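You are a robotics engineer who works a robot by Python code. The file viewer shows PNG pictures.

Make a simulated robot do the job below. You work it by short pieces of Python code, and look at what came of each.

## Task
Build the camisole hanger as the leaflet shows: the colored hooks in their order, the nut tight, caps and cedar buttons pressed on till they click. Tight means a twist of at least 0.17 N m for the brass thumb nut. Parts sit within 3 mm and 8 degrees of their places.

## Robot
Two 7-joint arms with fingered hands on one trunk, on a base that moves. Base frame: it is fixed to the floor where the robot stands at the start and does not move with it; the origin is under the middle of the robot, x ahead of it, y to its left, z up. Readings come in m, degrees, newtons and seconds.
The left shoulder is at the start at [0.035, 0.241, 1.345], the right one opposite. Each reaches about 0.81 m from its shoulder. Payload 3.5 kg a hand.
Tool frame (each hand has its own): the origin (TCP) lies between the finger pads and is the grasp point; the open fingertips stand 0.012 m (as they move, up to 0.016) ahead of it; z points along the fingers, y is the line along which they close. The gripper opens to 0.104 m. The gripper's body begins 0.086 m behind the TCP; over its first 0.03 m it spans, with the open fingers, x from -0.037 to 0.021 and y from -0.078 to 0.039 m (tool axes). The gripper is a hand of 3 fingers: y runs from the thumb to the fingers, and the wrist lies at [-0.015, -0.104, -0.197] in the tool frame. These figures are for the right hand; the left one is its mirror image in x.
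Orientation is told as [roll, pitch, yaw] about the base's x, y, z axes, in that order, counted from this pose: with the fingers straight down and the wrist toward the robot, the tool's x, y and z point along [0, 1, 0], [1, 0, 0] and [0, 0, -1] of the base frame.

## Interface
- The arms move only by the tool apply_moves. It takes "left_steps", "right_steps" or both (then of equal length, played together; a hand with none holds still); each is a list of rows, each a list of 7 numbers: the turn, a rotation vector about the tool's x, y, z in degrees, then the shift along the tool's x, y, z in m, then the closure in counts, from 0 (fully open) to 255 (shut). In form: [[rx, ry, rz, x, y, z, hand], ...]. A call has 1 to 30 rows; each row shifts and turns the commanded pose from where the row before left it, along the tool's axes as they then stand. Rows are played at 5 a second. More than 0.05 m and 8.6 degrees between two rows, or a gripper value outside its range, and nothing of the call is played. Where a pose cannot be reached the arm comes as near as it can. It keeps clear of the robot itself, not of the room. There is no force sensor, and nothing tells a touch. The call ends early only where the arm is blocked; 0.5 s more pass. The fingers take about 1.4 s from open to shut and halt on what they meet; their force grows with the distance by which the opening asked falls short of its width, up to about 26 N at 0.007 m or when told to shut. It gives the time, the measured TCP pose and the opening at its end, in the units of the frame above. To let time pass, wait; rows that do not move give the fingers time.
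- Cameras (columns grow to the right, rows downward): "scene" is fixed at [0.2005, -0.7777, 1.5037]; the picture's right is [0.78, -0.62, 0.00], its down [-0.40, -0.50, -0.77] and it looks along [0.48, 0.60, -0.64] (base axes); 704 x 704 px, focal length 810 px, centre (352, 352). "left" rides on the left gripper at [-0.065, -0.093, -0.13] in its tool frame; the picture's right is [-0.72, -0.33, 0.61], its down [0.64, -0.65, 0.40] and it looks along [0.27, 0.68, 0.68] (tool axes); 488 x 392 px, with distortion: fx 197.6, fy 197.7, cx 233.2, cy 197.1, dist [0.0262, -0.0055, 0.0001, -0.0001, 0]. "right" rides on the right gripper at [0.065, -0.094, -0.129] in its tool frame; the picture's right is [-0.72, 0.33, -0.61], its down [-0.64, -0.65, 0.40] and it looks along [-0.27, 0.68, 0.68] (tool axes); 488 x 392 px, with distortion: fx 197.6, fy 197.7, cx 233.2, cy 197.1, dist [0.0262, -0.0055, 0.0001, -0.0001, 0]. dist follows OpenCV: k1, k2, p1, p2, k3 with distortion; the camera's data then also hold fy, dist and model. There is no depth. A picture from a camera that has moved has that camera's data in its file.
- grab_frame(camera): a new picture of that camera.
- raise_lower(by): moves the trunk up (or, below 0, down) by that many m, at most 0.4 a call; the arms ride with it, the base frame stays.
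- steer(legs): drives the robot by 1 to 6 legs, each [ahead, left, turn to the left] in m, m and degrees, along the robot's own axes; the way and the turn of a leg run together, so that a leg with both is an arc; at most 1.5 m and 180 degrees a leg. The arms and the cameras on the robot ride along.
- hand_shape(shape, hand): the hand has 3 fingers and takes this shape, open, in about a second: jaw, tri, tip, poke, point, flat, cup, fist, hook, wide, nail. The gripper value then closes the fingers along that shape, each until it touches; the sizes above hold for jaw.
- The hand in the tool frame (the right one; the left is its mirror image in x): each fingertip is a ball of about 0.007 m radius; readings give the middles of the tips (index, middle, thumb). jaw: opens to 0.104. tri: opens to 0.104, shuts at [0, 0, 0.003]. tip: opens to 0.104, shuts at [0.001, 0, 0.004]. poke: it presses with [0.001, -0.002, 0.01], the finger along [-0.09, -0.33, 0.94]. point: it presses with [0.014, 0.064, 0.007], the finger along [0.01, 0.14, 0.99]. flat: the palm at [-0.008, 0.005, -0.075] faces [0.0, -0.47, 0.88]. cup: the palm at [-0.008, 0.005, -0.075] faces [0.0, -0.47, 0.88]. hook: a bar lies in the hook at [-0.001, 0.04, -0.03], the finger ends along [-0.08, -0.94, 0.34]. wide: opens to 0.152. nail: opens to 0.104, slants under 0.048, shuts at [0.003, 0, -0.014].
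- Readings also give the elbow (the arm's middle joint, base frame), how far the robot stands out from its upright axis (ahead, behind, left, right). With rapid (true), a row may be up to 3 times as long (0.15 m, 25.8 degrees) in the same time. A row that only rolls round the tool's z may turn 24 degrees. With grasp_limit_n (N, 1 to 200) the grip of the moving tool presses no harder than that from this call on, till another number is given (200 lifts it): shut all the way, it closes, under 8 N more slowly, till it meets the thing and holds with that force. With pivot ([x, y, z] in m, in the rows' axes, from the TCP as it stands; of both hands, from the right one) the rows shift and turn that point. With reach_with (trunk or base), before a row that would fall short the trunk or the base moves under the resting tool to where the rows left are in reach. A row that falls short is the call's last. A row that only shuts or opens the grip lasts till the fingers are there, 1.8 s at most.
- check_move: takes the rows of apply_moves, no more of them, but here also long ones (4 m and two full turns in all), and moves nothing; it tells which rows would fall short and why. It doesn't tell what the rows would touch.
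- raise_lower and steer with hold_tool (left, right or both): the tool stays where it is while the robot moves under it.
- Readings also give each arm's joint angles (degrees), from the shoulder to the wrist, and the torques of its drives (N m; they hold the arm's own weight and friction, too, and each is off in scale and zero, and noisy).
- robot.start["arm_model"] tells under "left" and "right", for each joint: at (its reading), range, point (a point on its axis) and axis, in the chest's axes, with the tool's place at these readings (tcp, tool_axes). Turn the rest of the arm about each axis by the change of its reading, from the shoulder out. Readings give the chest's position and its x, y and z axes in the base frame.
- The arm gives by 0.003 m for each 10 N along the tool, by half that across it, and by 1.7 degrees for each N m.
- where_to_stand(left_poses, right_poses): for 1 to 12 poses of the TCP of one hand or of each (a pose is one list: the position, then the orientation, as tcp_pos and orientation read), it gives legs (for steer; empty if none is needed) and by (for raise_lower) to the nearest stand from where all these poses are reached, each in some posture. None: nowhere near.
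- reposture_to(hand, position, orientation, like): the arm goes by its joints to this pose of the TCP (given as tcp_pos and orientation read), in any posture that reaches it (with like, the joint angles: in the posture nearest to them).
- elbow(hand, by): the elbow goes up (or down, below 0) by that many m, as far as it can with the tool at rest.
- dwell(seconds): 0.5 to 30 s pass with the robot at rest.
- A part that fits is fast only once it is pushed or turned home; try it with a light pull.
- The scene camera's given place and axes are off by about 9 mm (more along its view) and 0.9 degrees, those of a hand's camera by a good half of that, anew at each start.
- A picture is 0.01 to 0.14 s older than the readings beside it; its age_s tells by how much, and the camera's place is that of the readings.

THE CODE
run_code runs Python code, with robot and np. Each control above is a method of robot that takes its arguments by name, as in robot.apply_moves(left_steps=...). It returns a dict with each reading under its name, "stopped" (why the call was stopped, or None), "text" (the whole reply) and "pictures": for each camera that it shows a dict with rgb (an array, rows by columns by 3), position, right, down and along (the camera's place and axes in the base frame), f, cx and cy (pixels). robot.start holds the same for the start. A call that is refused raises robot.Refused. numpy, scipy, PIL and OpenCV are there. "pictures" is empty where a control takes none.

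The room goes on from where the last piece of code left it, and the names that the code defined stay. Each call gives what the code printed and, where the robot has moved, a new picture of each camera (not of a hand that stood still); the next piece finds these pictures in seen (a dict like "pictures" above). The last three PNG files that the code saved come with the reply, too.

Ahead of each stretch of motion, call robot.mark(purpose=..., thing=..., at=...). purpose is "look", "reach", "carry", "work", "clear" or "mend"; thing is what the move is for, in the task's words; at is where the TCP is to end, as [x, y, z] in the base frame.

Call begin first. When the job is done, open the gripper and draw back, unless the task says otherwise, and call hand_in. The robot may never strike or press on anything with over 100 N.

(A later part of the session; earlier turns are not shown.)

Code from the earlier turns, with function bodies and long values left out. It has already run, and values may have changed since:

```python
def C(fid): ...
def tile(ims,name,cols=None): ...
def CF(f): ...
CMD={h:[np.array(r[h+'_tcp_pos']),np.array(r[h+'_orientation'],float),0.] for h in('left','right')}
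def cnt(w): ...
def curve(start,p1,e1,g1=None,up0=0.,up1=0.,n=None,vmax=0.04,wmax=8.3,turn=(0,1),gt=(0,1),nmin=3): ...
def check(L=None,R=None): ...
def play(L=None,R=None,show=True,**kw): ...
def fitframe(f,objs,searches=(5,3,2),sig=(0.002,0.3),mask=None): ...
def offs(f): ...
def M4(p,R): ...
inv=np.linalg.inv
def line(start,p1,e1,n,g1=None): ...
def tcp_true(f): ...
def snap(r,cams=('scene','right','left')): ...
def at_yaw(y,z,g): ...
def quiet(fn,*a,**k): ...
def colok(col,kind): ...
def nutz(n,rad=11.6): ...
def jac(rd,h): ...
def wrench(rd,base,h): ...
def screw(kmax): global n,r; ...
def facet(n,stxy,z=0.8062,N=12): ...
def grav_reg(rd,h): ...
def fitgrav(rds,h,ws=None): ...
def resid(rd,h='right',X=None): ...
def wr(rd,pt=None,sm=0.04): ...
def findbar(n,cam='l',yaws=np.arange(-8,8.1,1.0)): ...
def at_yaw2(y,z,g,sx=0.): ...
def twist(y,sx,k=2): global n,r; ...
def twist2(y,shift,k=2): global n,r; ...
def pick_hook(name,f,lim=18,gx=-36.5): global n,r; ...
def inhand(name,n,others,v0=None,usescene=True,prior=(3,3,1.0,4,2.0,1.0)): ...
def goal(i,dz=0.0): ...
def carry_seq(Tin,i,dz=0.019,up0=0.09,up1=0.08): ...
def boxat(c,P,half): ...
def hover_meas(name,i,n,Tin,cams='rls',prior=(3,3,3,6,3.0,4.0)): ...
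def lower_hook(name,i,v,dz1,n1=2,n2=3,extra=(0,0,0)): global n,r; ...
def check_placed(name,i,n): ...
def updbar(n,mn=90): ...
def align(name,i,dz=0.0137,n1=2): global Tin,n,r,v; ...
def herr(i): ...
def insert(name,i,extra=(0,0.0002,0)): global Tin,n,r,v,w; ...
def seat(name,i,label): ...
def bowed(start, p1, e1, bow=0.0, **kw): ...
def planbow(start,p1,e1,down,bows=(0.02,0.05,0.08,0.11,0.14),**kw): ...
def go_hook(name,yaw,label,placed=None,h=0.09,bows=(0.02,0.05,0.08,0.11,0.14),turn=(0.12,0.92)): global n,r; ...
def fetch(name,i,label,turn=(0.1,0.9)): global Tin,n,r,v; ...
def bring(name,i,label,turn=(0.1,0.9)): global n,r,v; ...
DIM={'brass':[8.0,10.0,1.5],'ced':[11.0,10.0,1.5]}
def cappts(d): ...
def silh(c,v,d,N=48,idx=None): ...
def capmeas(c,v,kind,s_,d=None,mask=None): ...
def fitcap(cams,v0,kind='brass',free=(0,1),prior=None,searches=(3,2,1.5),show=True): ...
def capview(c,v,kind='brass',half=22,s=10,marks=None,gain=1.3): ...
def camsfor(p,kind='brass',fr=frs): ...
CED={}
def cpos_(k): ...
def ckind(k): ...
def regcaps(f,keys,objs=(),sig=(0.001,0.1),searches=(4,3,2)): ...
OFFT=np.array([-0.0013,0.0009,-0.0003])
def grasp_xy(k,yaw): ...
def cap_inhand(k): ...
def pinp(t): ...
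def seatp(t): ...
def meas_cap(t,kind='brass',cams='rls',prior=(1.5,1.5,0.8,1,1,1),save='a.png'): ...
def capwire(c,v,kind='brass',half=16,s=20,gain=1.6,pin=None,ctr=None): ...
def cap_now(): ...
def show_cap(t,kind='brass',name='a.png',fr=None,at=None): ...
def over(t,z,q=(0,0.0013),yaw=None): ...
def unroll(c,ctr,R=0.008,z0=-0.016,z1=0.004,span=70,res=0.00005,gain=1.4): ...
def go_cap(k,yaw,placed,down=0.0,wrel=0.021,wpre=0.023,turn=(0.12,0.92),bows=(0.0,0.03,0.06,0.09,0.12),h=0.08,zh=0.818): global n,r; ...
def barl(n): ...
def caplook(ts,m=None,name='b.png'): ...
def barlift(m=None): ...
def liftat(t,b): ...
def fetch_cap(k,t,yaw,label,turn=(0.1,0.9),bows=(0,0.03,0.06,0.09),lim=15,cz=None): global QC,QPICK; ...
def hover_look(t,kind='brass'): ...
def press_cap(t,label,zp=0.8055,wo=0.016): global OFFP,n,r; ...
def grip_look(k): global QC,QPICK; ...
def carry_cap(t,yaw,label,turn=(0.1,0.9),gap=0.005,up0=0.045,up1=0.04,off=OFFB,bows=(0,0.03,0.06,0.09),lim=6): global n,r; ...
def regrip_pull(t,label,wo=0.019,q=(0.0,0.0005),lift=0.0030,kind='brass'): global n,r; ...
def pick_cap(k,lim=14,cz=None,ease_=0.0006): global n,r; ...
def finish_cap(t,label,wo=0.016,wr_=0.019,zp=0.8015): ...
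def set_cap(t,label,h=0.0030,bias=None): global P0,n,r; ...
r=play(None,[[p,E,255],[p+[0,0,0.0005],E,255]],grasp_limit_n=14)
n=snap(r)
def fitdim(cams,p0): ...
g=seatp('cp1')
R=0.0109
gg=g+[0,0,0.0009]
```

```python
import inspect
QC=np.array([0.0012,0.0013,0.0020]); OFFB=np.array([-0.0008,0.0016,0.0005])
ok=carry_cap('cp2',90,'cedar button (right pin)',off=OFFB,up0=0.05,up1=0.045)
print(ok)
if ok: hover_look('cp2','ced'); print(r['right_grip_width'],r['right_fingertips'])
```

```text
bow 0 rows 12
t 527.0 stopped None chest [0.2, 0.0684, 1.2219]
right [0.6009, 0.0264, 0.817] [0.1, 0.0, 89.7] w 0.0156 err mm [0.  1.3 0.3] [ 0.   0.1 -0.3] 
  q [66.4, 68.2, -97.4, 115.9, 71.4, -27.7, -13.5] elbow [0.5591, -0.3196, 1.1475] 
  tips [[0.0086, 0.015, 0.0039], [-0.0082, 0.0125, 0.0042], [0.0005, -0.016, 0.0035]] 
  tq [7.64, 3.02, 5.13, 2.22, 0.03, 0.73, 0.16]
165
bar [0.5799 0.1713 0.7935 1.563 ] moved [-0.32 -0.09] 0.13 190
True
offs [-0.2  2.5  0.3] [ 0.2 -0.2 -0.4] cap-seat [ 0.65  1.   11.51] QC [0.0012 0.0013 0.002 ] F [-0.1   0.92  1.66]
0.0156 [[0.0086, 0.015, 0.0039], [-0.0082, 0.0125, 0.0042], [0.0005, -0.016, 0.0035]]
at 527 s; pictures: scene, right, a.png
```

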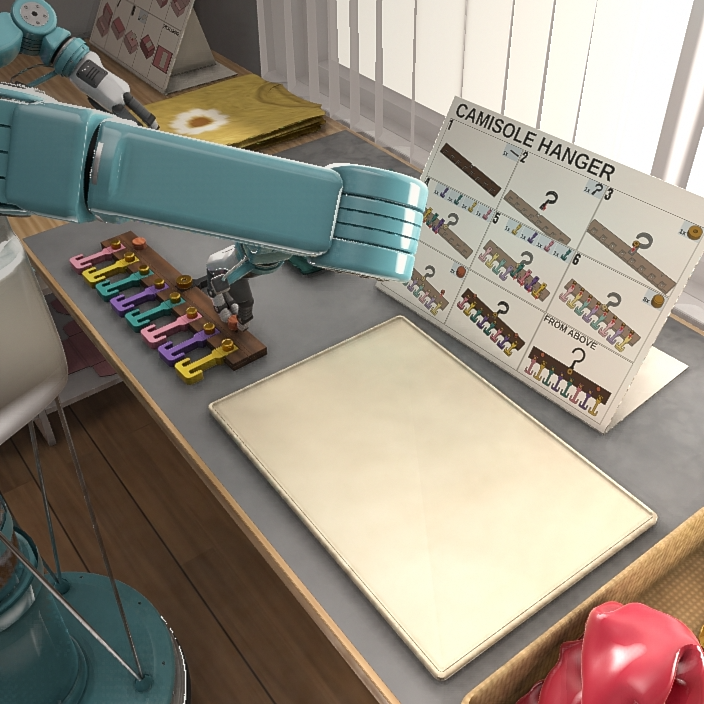

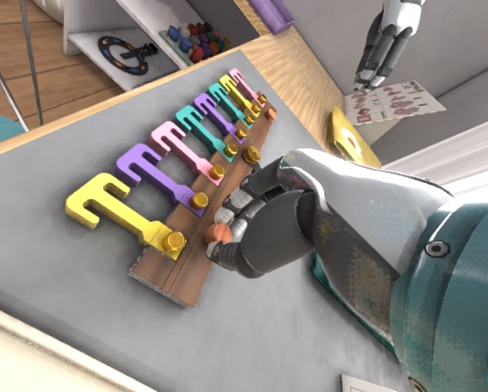

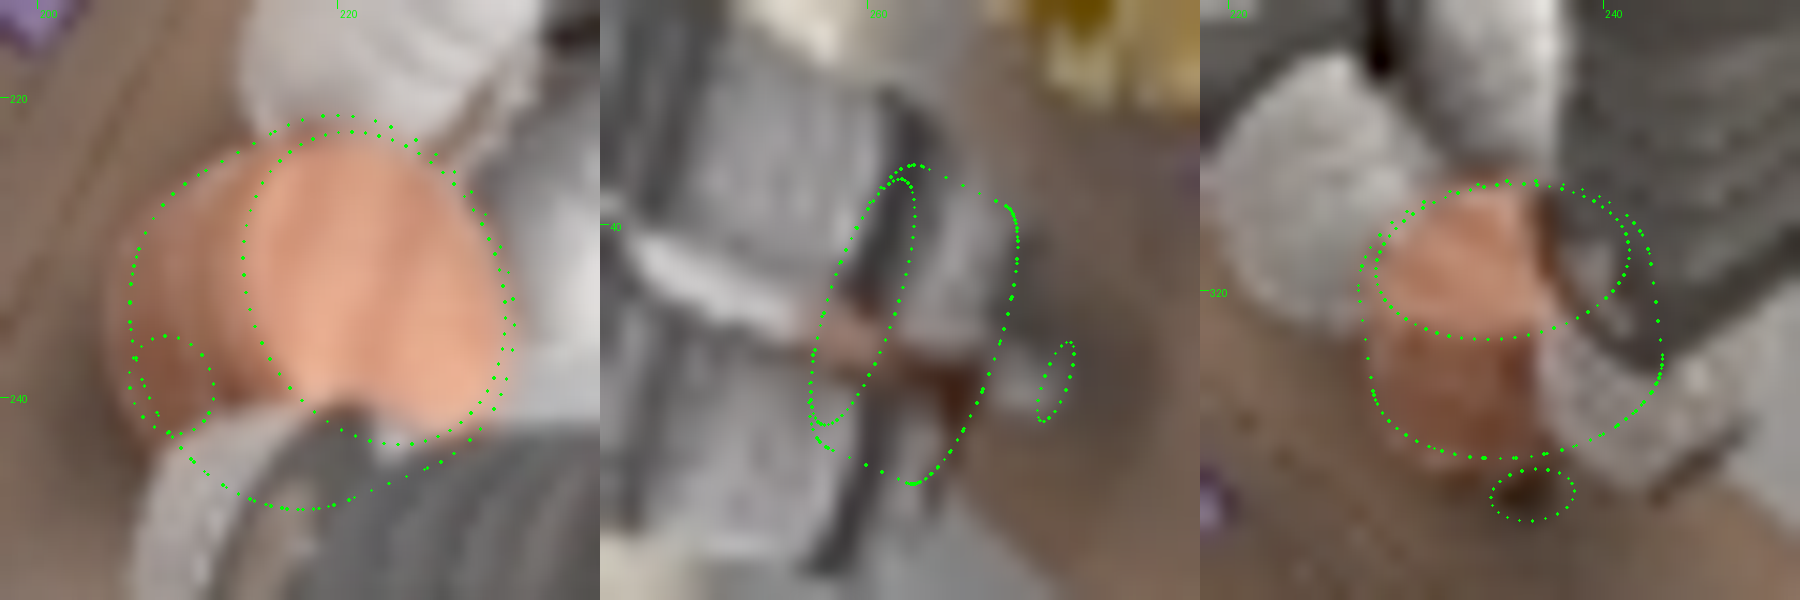

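```python
print(DIM); print(pinp('cp2'),seatp('cp2'))
for m in range(150,166):
    try:
        p,Rm=tcp_true('r%d'%m) if ('r%d'%m) in globals().get('FR',{}) else (None,None)
    except Exception as e: p=None
    try: print(m, C('r%d'%m)['position'].round(3))
    except Exception as e: print(m,e)
```

```text
{'brass': [8.0, 10.0, 1.5], 'ced': [10.9, 10.2, 1.45]}
[0.59889278 0.02795306 0.80016216] [0.59889278 0.02795306 0.80350309]
150 [0.498 0.091 0.955]
151 [0.497 0.091 0.945]
152 [0.497 0.092 0.951]
153 [0.499 0.091 0.957]
154 [0.499 0.092 0.947]
155 [ 0.531 -0.202  0.957]
156 [ 0.548 -0.22   0.937]
157 [ 0.547 -0.22   0.937]
158 [0.49  0.362 0.955]
159 [0.488 0.361 0.945]
160 [0.487 0.36  0.954]
161 [0.487 0.36  0.956]
162 [0.487 0.361 0.945]
163 [ 0.457 -0.321  0.957]
164 [ 0.458 -0.324  0.937]
165 [ 0.539 -0.067  0.954]
at 527 s; pictures: none, as the robot has not moved
```

```python
def capat(m,q): return (M4(*tcp_true('r%d'%m))@np.r_[q,1])[:3]
q1=np.array([0.00029,0.00115,0.00178])
ims=[capwire(CF('r158'),capat(158,q1),'ced',half=20,s=15,pin='cp1'),capwire(C('s158'),capat(158,q1),'ced',half=16,s=300/16,pin='cp1'),capwire(CF('l158'),capat(158,q1),'ced',half=27,s=300/27,pin='cp1')]
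q2=np.array([0.0012,0.0006,0.0026])
ims+=[capwire(CF('r165'),capat(165,q2),'ced',half=20,s=15,pin='cp2'),capwire(C('s165'),capat(165,q2),'ced',half=16,s=300/16,pin='cp2'),capwire(CF('l165'),capat(165,q2),'ced',half=13,s=300/13,pin='cp2')]
tile(ims,'a.png',3)
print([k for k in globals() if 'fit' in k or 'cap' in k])
```

```text
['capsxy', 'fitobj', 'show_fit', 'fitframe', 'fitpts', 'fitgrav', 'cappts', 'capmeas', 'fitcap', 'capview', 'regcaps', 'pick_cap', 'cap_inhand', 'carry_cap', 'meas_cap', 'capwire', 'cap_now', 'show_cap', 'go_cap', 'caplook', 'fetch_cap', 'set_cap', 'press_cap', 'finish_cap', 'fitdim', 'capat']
at 527 s; pictures: a.png
```

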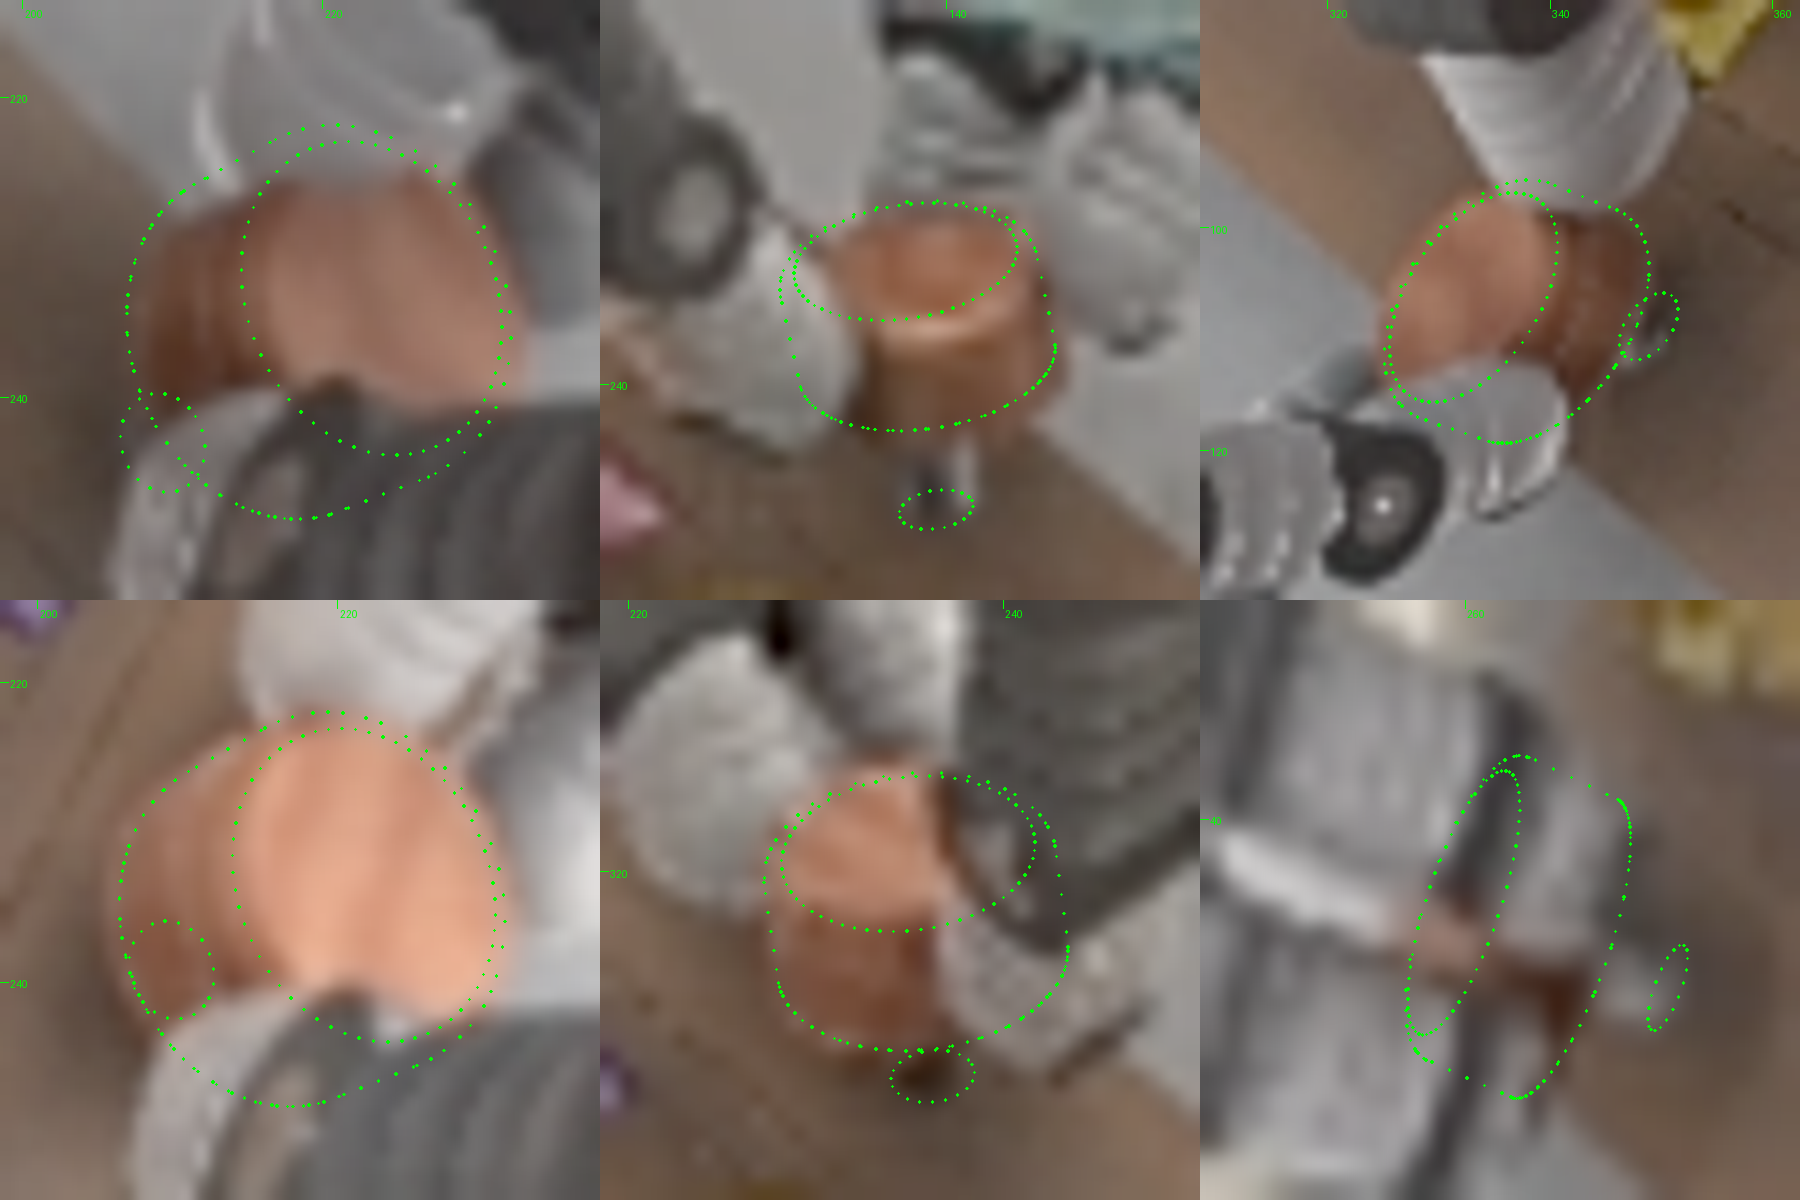

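```python
QC=np.array([0.0016,0.0005,0.0020]); BIAS=np.array([0.0003,0,0])
lab='cedar button (right pin)'
e=set_cap('cp2',lab)
hover_look('cp2','ced'); print(r['right_fingertips'])
```

```text
err [ 0.24  0.2  11.51]
bar [0.5799 0.1713 0.7935 1.5529] moved [-0.01  0.06] -0.01 185
166 cap-seat [-0.1   0.26  3.35] F [-0.14  0.95  1.99] w 0.0147
offs [-0.6  2.8  0.7] [ 0.2 -0.2 -0.4] cap-seat [-0.1   0.26  3.35] QC [0.0016 0.0005 0.002 ] F [-0.14  0.95  1.99]
[[0.0086, 0.015, 0.0039], [-0.0082, 0.0125, 0.0042], [0.0005, -0.016, 0.0035]]
at 528 s; pictures: scene, right, a.png
```

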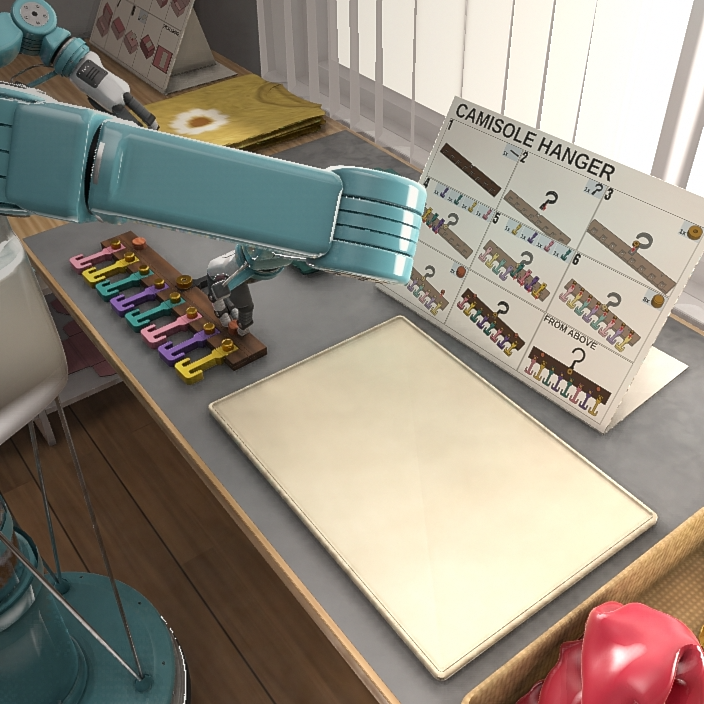

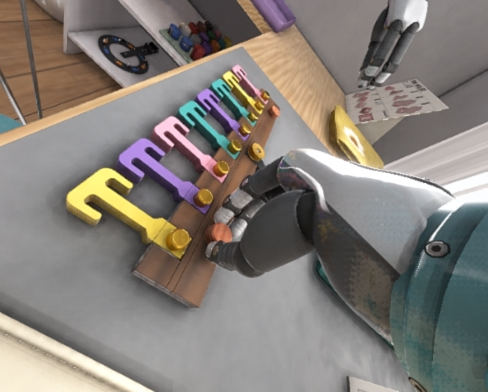

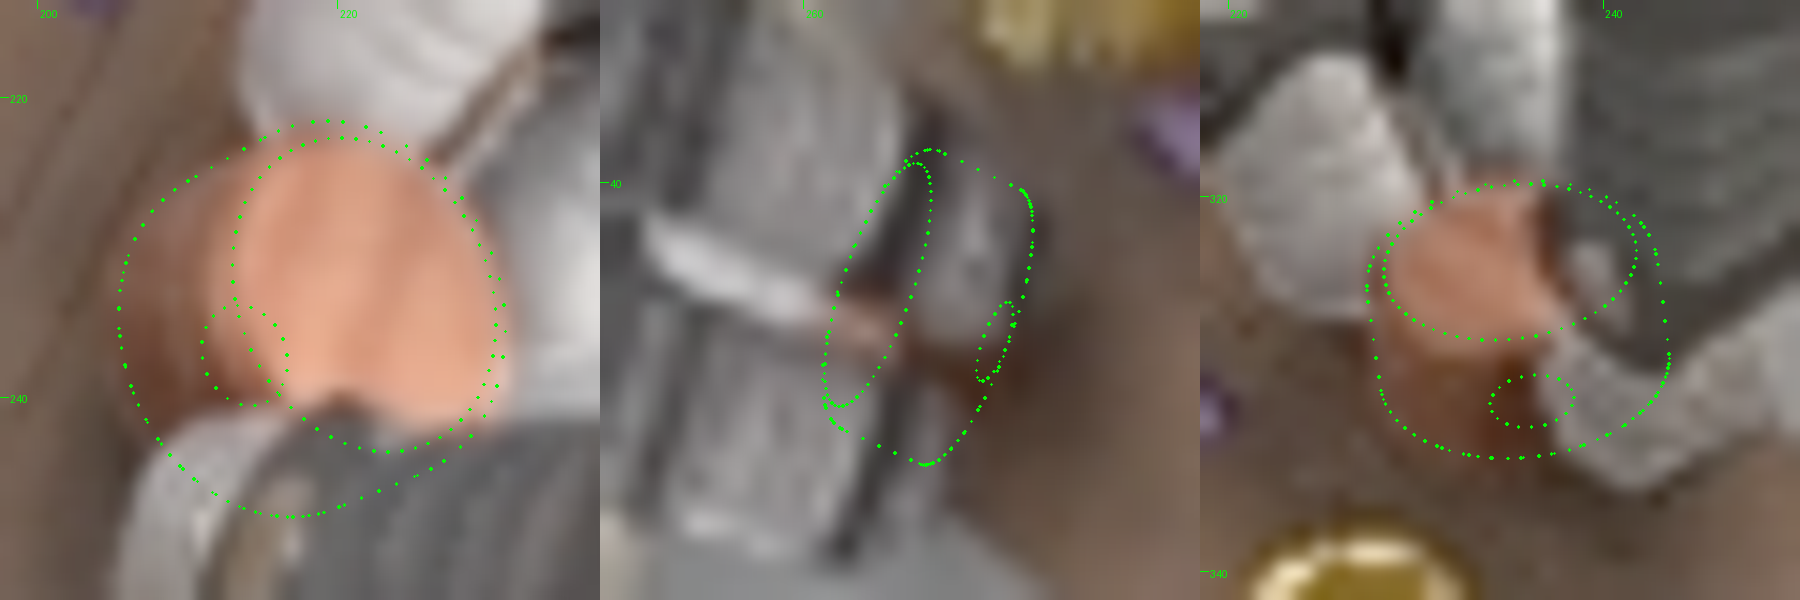

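```python
d,F=press_cap('cp2',lab,wo=0.023,zp=0.8015)
caplook(['cp2'])
```

```text
bar [0.5799 0.1716 0.7935 1.5599] moved [-0.01  0.22] 0.01 187
167 press: tcp-seat [-0.2 -0.5 13.4] F [-1.86  8.32 35.04] [[0.0077, 0.0024, 0.003], [-0.0096, 0.0018, 0.0033], [-0.0004, -0.0075, 0.0026]]
at 532 s; pictures: scene, right, b.png
```

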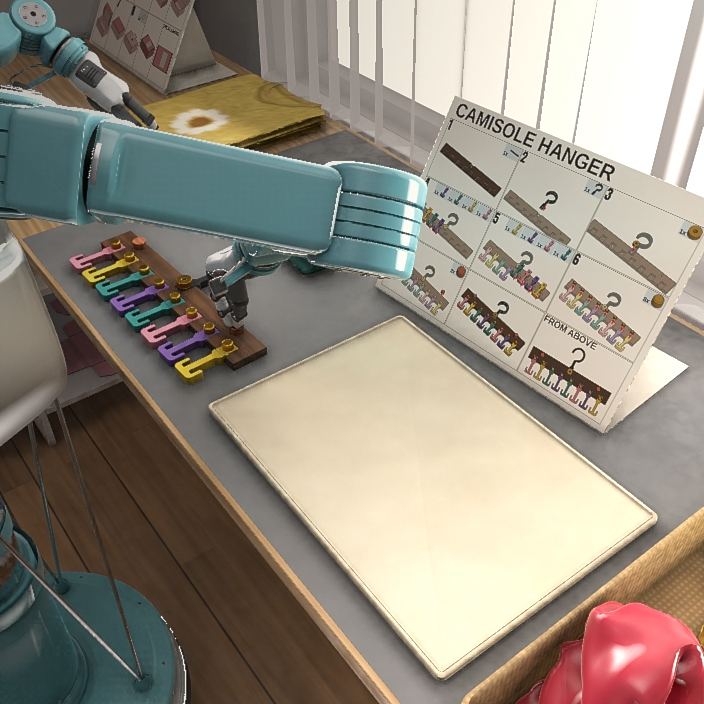

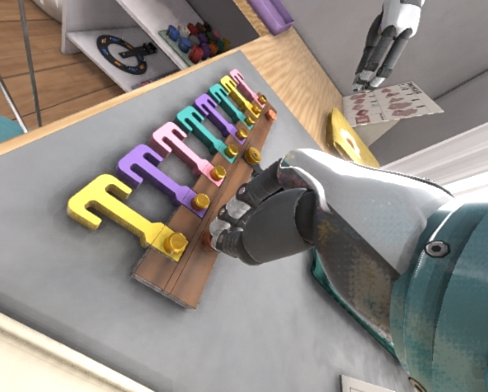

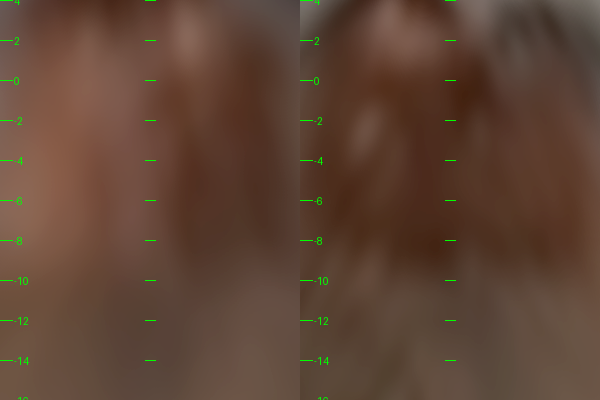

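```python
L=regrip_pull('cp2',lab,wo=0.025,q=(-0.0004,0.0008),kind='ced')
```

```text
169 pull F [ 0.06 -0.82 -2.51] tips [[0.009, 0.0141, 0.0043], [-0.0089, 0.0148, 0.005], [-0.0003, -0.0162, 0.0013]] bar lifted at the pin, mm [-0.2  -1.55  1.92] tcp [0.5996, 0.027, 0.8082]
at 536 s; pictures: scene, right, b.png, a.png
```

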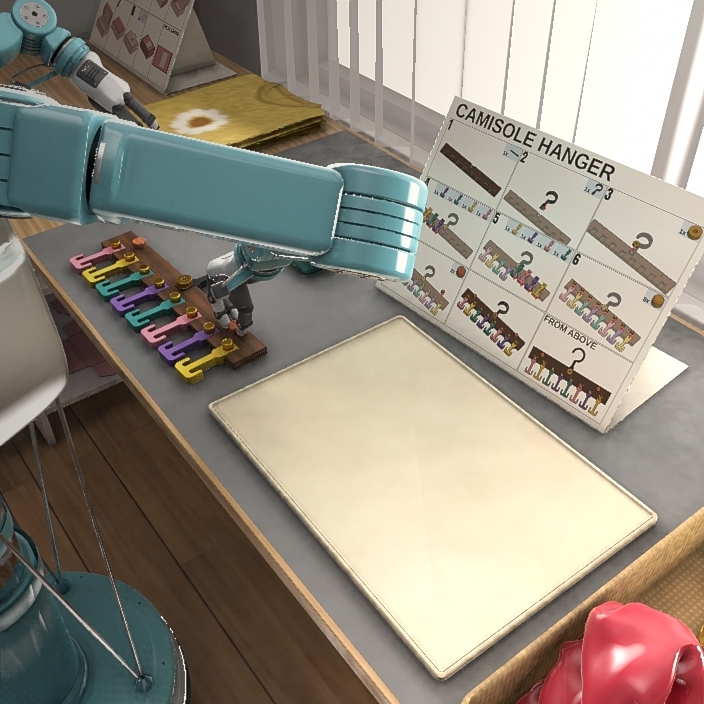

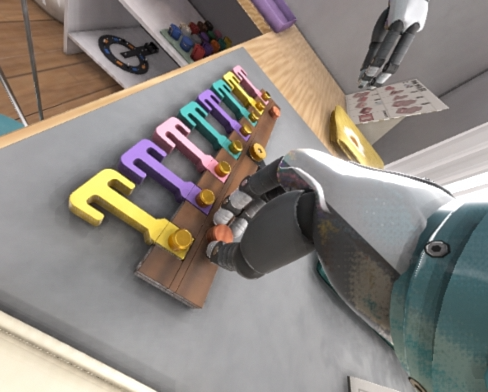

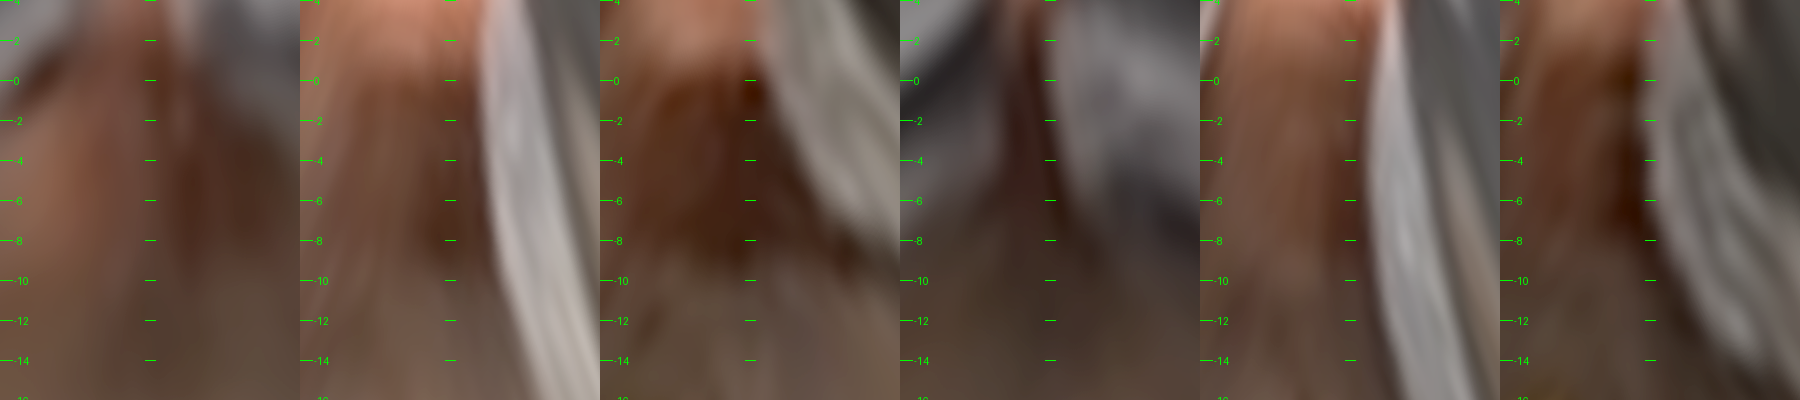

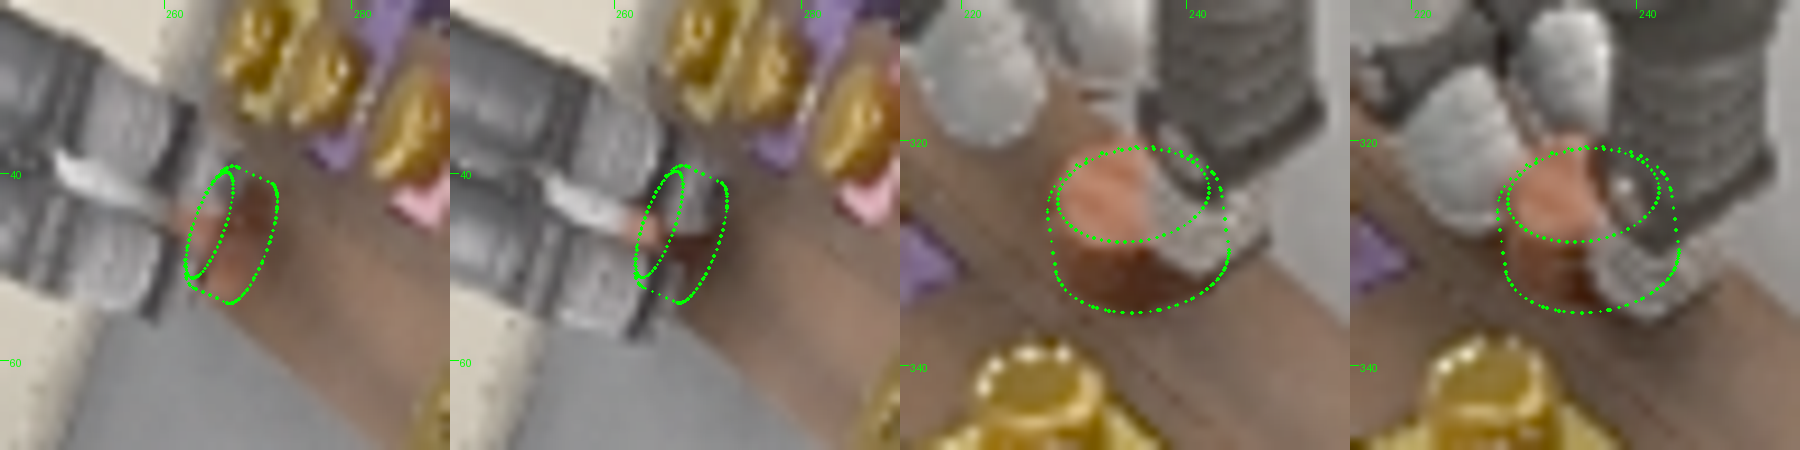

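```python
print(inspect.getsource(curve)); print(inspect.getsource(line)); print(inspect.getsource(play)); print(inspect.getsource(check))
E=CMD['right'][1].copy(); p0=CMD['right'][0].copy()
s=line(CMD['right'],p0+[0,0,-0.0028],E,1)
s+=[[s[-1][0],E,cnt(0.032)]]
pR=np.array([0.58,-0.09,0.95])
sc=curve(s[-1],pR,90,0,up0=0.07,up1=0.0,nmin=9,vmax=0.04,gt=(0.3,1.0))
R_=s+sc
pL=np.array([0.63,0.47,0.98])
L_=[[CMD['left'][0].copy(),CMD['left'][1].copy(),CMD['left'][2]] for _ in s]+curve(CMD['left'],pL,CMD['left'][1],0,up0=0.02,up1=0.0,n=len(sc),gt=(0.1,1.0))
for a,b in zip(L_,R_): print(np.round(a[0],4),np.round(a[1],1),round(a[2]),'|',np.round(b[0],4),np.round(b[1],1),round(b[2]))
print(check(L_,R_))
```

```text
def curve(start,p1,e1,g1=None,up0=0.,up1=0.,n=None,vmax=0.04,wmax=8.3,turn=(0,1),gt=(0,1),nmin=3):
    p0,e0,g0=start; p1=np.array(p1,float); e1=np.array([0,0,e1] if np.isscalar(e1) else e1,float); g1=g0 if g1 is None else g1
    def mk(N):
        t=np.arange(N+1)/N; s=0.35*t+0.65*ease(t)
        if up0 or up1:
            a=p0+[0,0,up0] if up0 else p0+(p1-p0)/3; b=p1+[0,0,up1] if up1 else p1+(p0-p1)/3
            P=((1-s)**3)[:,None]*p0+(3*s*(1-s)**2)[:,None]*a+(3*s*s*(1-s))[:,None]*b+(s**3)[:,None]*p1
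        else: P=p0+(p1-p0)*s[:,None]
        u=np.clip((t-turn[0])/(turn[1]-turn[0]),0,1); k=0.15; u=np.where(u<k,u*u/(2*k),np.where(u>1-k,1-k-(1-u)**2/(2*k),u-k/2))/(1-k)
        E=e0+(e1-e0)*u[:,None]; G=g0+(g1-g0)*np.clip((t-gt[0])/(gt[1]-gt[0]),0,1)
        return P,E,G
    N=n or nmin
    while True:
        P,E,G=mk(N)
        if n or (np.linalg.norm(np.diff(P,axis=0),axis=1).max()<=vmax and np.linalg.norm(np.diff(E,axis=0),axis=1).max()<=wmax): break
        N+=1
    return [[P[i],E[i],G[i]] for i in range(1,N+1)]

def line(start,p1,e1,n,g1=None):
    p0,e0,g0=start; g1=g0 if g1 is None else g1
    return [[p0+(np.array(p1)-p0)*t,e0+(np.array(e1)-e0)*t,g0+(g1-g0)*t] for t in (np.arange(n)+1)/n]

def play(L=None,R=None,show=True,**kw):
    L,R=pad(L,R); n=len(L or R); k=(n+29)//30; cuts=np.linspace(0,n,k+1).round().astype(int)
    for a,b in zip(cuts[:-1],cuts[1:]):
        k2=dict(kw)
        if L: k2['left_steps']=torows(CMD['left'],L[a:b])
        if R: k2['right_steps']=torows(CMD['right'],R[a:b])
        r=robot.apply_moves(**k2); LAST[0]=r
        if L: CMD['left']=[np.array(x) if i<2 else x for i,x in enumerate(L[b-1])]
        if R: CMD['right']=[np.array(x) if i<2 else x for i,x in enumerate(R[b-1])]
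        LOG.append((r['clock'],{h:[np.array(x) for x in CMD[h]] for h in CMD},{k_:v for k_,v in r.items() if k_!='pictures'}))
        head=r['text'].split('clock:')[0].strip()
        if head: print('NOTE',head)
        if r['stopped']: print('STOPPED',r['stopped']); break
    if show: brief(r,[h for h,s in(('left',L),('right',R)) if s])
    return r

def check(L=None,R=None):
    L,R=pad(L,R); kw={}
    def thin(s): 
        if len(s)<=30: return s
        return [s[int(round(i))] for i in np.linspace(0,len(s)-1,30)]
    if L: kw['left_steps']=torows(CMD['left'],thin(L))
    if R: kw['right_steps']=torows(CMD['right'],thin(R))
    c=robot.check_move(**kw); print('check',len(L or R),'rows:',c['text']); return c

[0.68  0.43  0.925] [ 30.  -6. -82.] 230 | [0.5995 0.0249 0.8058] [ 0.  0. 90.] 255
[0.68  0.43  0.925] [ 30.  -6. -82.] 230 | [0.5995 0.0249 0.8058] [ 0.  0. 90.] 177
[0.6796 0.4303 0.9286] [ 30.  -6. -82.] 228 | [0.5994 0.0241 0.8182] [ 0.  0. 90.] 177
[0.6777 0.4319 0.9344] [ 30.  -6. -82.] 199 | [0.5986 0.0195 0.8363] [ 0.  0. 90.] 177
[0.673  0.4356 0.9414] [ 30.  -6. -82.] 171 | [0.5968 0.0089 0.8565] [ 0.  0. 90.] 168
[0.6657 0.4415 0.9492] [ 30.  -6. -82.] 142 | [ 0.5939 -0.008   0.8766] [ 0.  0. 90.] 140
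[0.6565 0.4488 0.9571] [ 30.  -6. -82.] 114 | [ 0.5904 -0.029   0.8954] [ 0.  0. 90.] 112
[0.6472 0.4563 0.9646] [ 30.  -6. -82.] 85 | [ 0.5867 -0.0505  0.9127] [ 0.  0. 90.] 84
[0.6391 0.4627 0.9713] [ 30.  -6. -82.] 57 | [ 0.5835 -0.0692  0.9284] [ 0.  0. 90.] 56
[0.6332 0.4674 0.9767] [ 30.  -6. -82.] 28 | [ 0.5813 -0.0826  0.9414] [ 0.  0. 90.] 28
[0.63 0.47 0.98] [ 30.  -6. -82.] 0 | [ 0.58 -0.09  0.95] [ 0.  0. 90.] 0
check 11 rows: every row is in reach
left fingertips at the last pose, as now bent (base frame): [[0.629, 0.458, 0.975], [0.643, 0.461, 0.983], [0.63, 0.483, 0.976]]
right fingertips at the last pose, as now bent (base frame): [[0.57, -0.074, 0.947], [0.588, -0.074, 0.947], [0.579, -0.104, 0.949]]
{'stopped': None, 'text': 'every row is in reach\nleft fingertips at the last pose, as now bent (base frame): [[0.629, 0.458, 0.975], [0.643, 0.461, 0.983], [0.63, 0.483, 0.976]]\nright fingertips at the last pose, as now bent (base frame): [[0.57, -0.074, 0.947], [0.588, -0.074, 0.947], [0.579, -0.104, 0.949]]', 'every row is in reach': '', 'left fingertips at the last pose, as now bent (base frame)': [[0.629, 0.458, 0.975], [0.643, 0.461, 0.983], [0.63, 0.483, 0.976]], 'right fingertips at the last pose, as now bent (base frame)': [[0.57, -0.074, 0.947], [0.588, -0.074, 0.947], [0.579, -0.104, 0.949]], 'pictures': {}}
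at 536 s; pictures: scene
```

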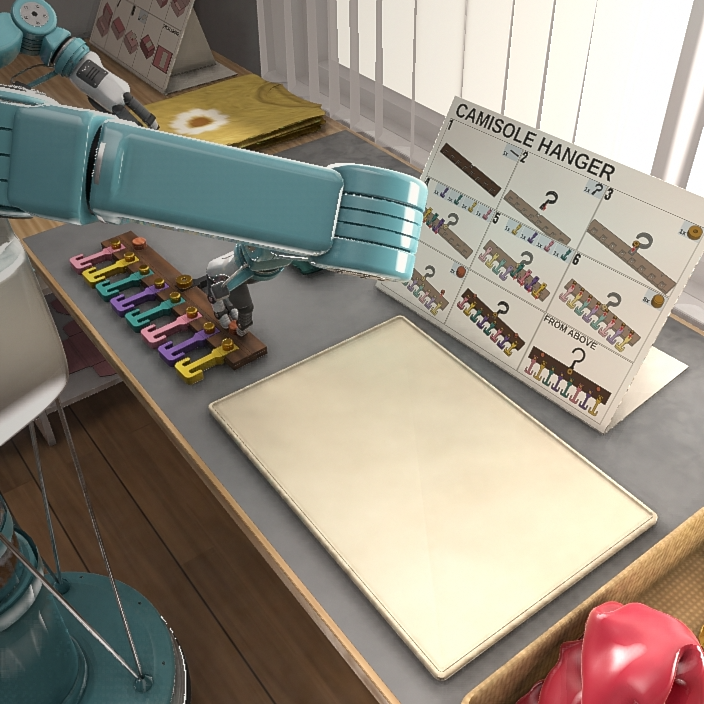

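```python
robot.mark(purpose='clear',thing='camisole hanger',at=pR.tolist())
r=play(None,R_[:2],show=False); print(r['right_grip_width'])
r=play(L_[2:],R_[2:]); n=snap(r); print(n); updbar(n)
```

```text
0.0312
t 539.3 stopped None chest [0.2006, 0.068, 1.2215]
left [0.6296, 0.4702, 0.9793] [30.0, -6.0, -82.0] w 0.0888 err mm [-0.4  0.2 -0.7] [0. 0. 0.] 
  q [63.1, 26.5, -35.1, 65.9, 89.7, -80.1, -98.4] elbow [0.2655, 0.5083, 1.0831] 
  tips [[-0.0057, 0.0507, 0.0032], [0.0118, 0.05, 0.0042], [0.0006, -0.0507, 0.0026]] 
  tq [14.85, 0.87, 4.37, 2.93, 0.69, 0.21, 0.0]
right [0.5794, -0.0878, 0.9516] [0.1, -0.2, 89.7] w 0.097 err mm [-0.6  2.2  1.6] [ 0.2  0.1 -0.3] 
  q [77.5, 101.6, -89.6, 134.5, 103.9, -43.0, -40.7] elbow [0.4447, -0.4178, 1.2269] 
  tips [[0.0092, 0.0563, 0.0041], [-0.009, 0.0567, 0.0042], [0.0002, -0.0587, 0.0017]] 
  tq [3.43, 2.34, 5.3, 1.19, 0.34, 0.39, 0.17]
170
bar [0.58   0.171  0.7935 1.6077] moved [ 0.18 -0.71] 0.06 163
at 539 s; pictures: scene, right, left
```

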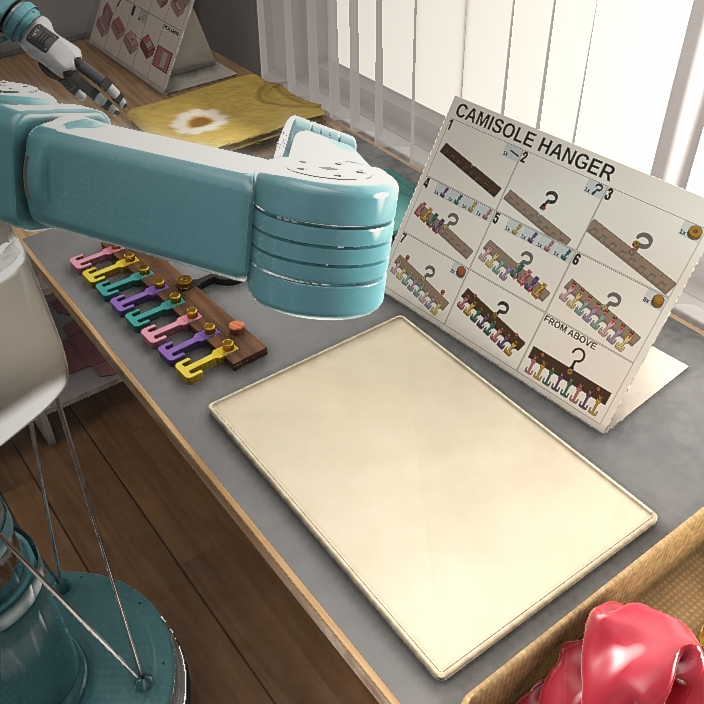

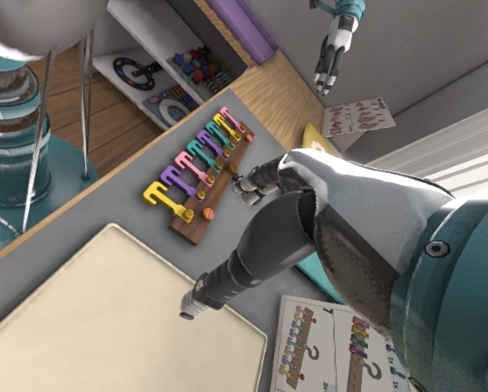

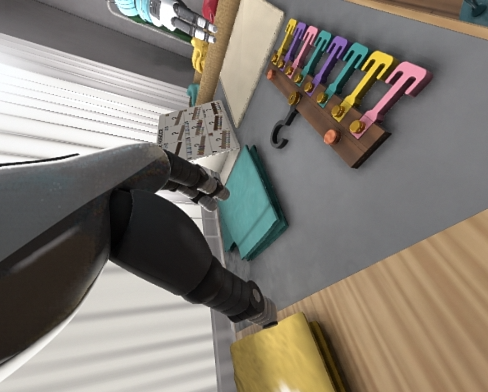

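```python
from PIL import Image
g={c:robot.grab_frame(camera=c) for c in ('scene','left','right')}
P={c:g[c]['pictures'][c]['rgb'] for c in g}
def crop(a,box,s): 
    im=Image.fromarray(np.asarray(a).astype('uint8')).crop(box); return im.resize((int(im.width*s),int(im.height*s)),Image.BICUBIC)
A=crop(P['scene'],(515,305,625,425),6); B=crop(P['left'],(255,5,445,180),720/175); Cc=crop(P['scene'],(60,230,280,395),720/165)
W=Image.new('RGB',(A.width+B.width+Cc.width,720)); x=0
for i in (A,B,Cc): W.paste(i,(x,0)); x+=i.width
W.save('a.png')
caplook(['cp2','cp1'])
```

```text
Traceback (most recent call last):
  File "code176", line 10, in <module>
    caplook(['cp2','cp1'])
    ~~~~~~~^^^^^^^^^^^^^^^
  File "code121", line 23, in caplook
    ims+=[unroll(CF('l%d'%m),seatp(t),R),unroll(C('s%d'%m),seatp(t),R)]
                             ~~~~~^^^
  File "code111", line 3, in seatp
    def seatp(t): p=pinp(t); return np.array([p[0],p[1],SH['zb']*1e-3+0.010])   # middle of the top face when home
                    ~~~~^^^
  File "code111", line 2, in pinp
    def pinp(t): return W('bar',barpt(t))[0]
                        ~^^^^^^^^^^^^^^^^
TypeError: 'Image' object is not callable
at 541 s; pictures: none, as the robot has not moved
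```

```python
W.save('a.png')
crop(P['right'],(130,95,270,255),5).save('b.png')
```

```text
at 541 s; pictures: b.png
```

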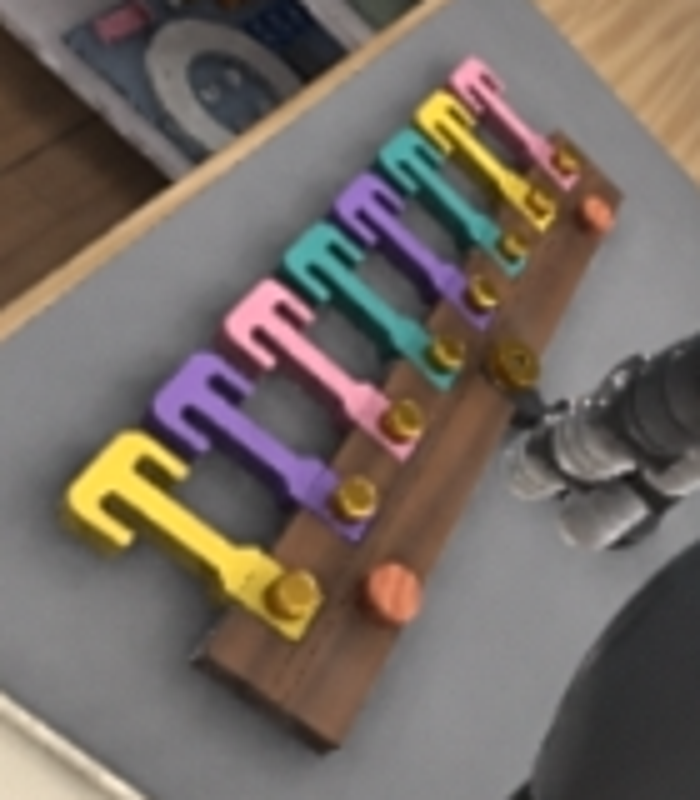

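```python
W.save('final.png')
```

```text
at 541 s; pictures: none, as the robot has not moved
```

```python
import os
print(os.getcwd(), W.size)
W2=W.resize((1800,int(720*1800/W.width))); W2.save('c.png')
```

```text
/workdir/runs/start0 (2400, 720)
at 541 s; pictures: c.png
```

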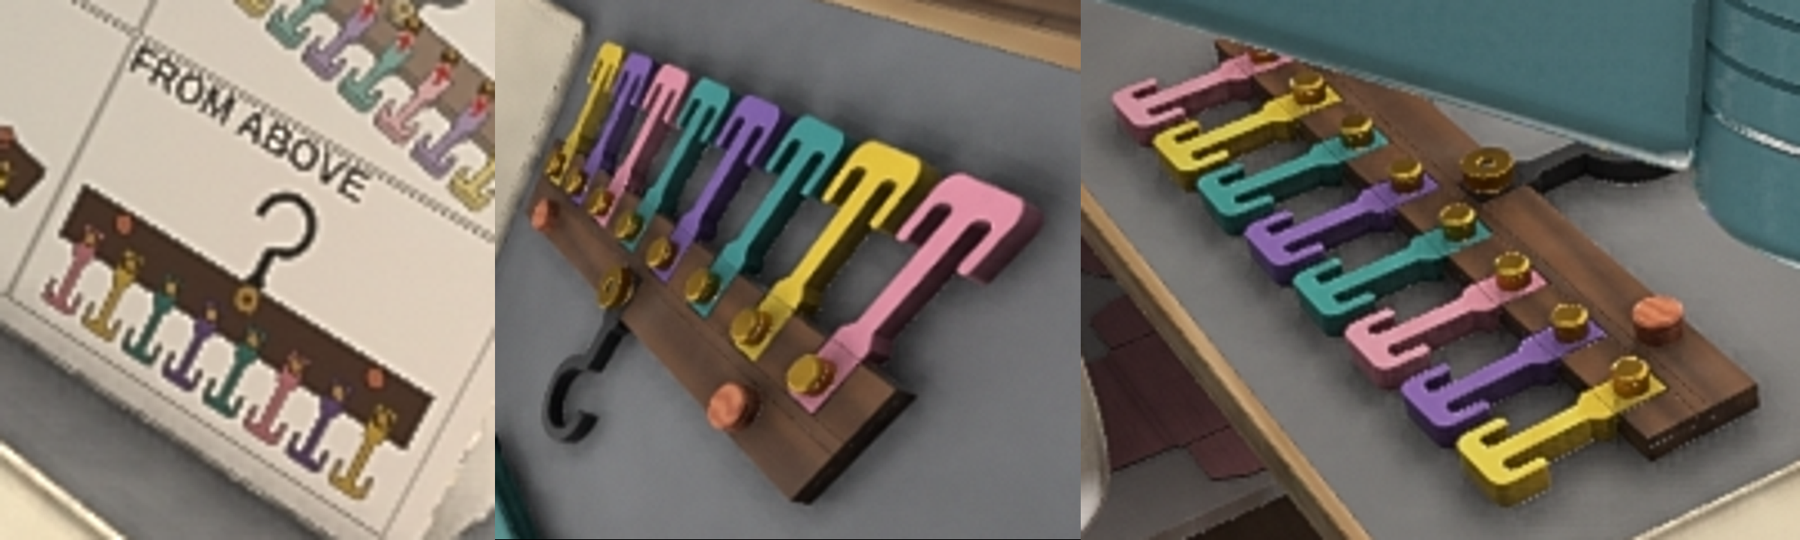

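Request:
hand_in()

```text
Handed in.
```

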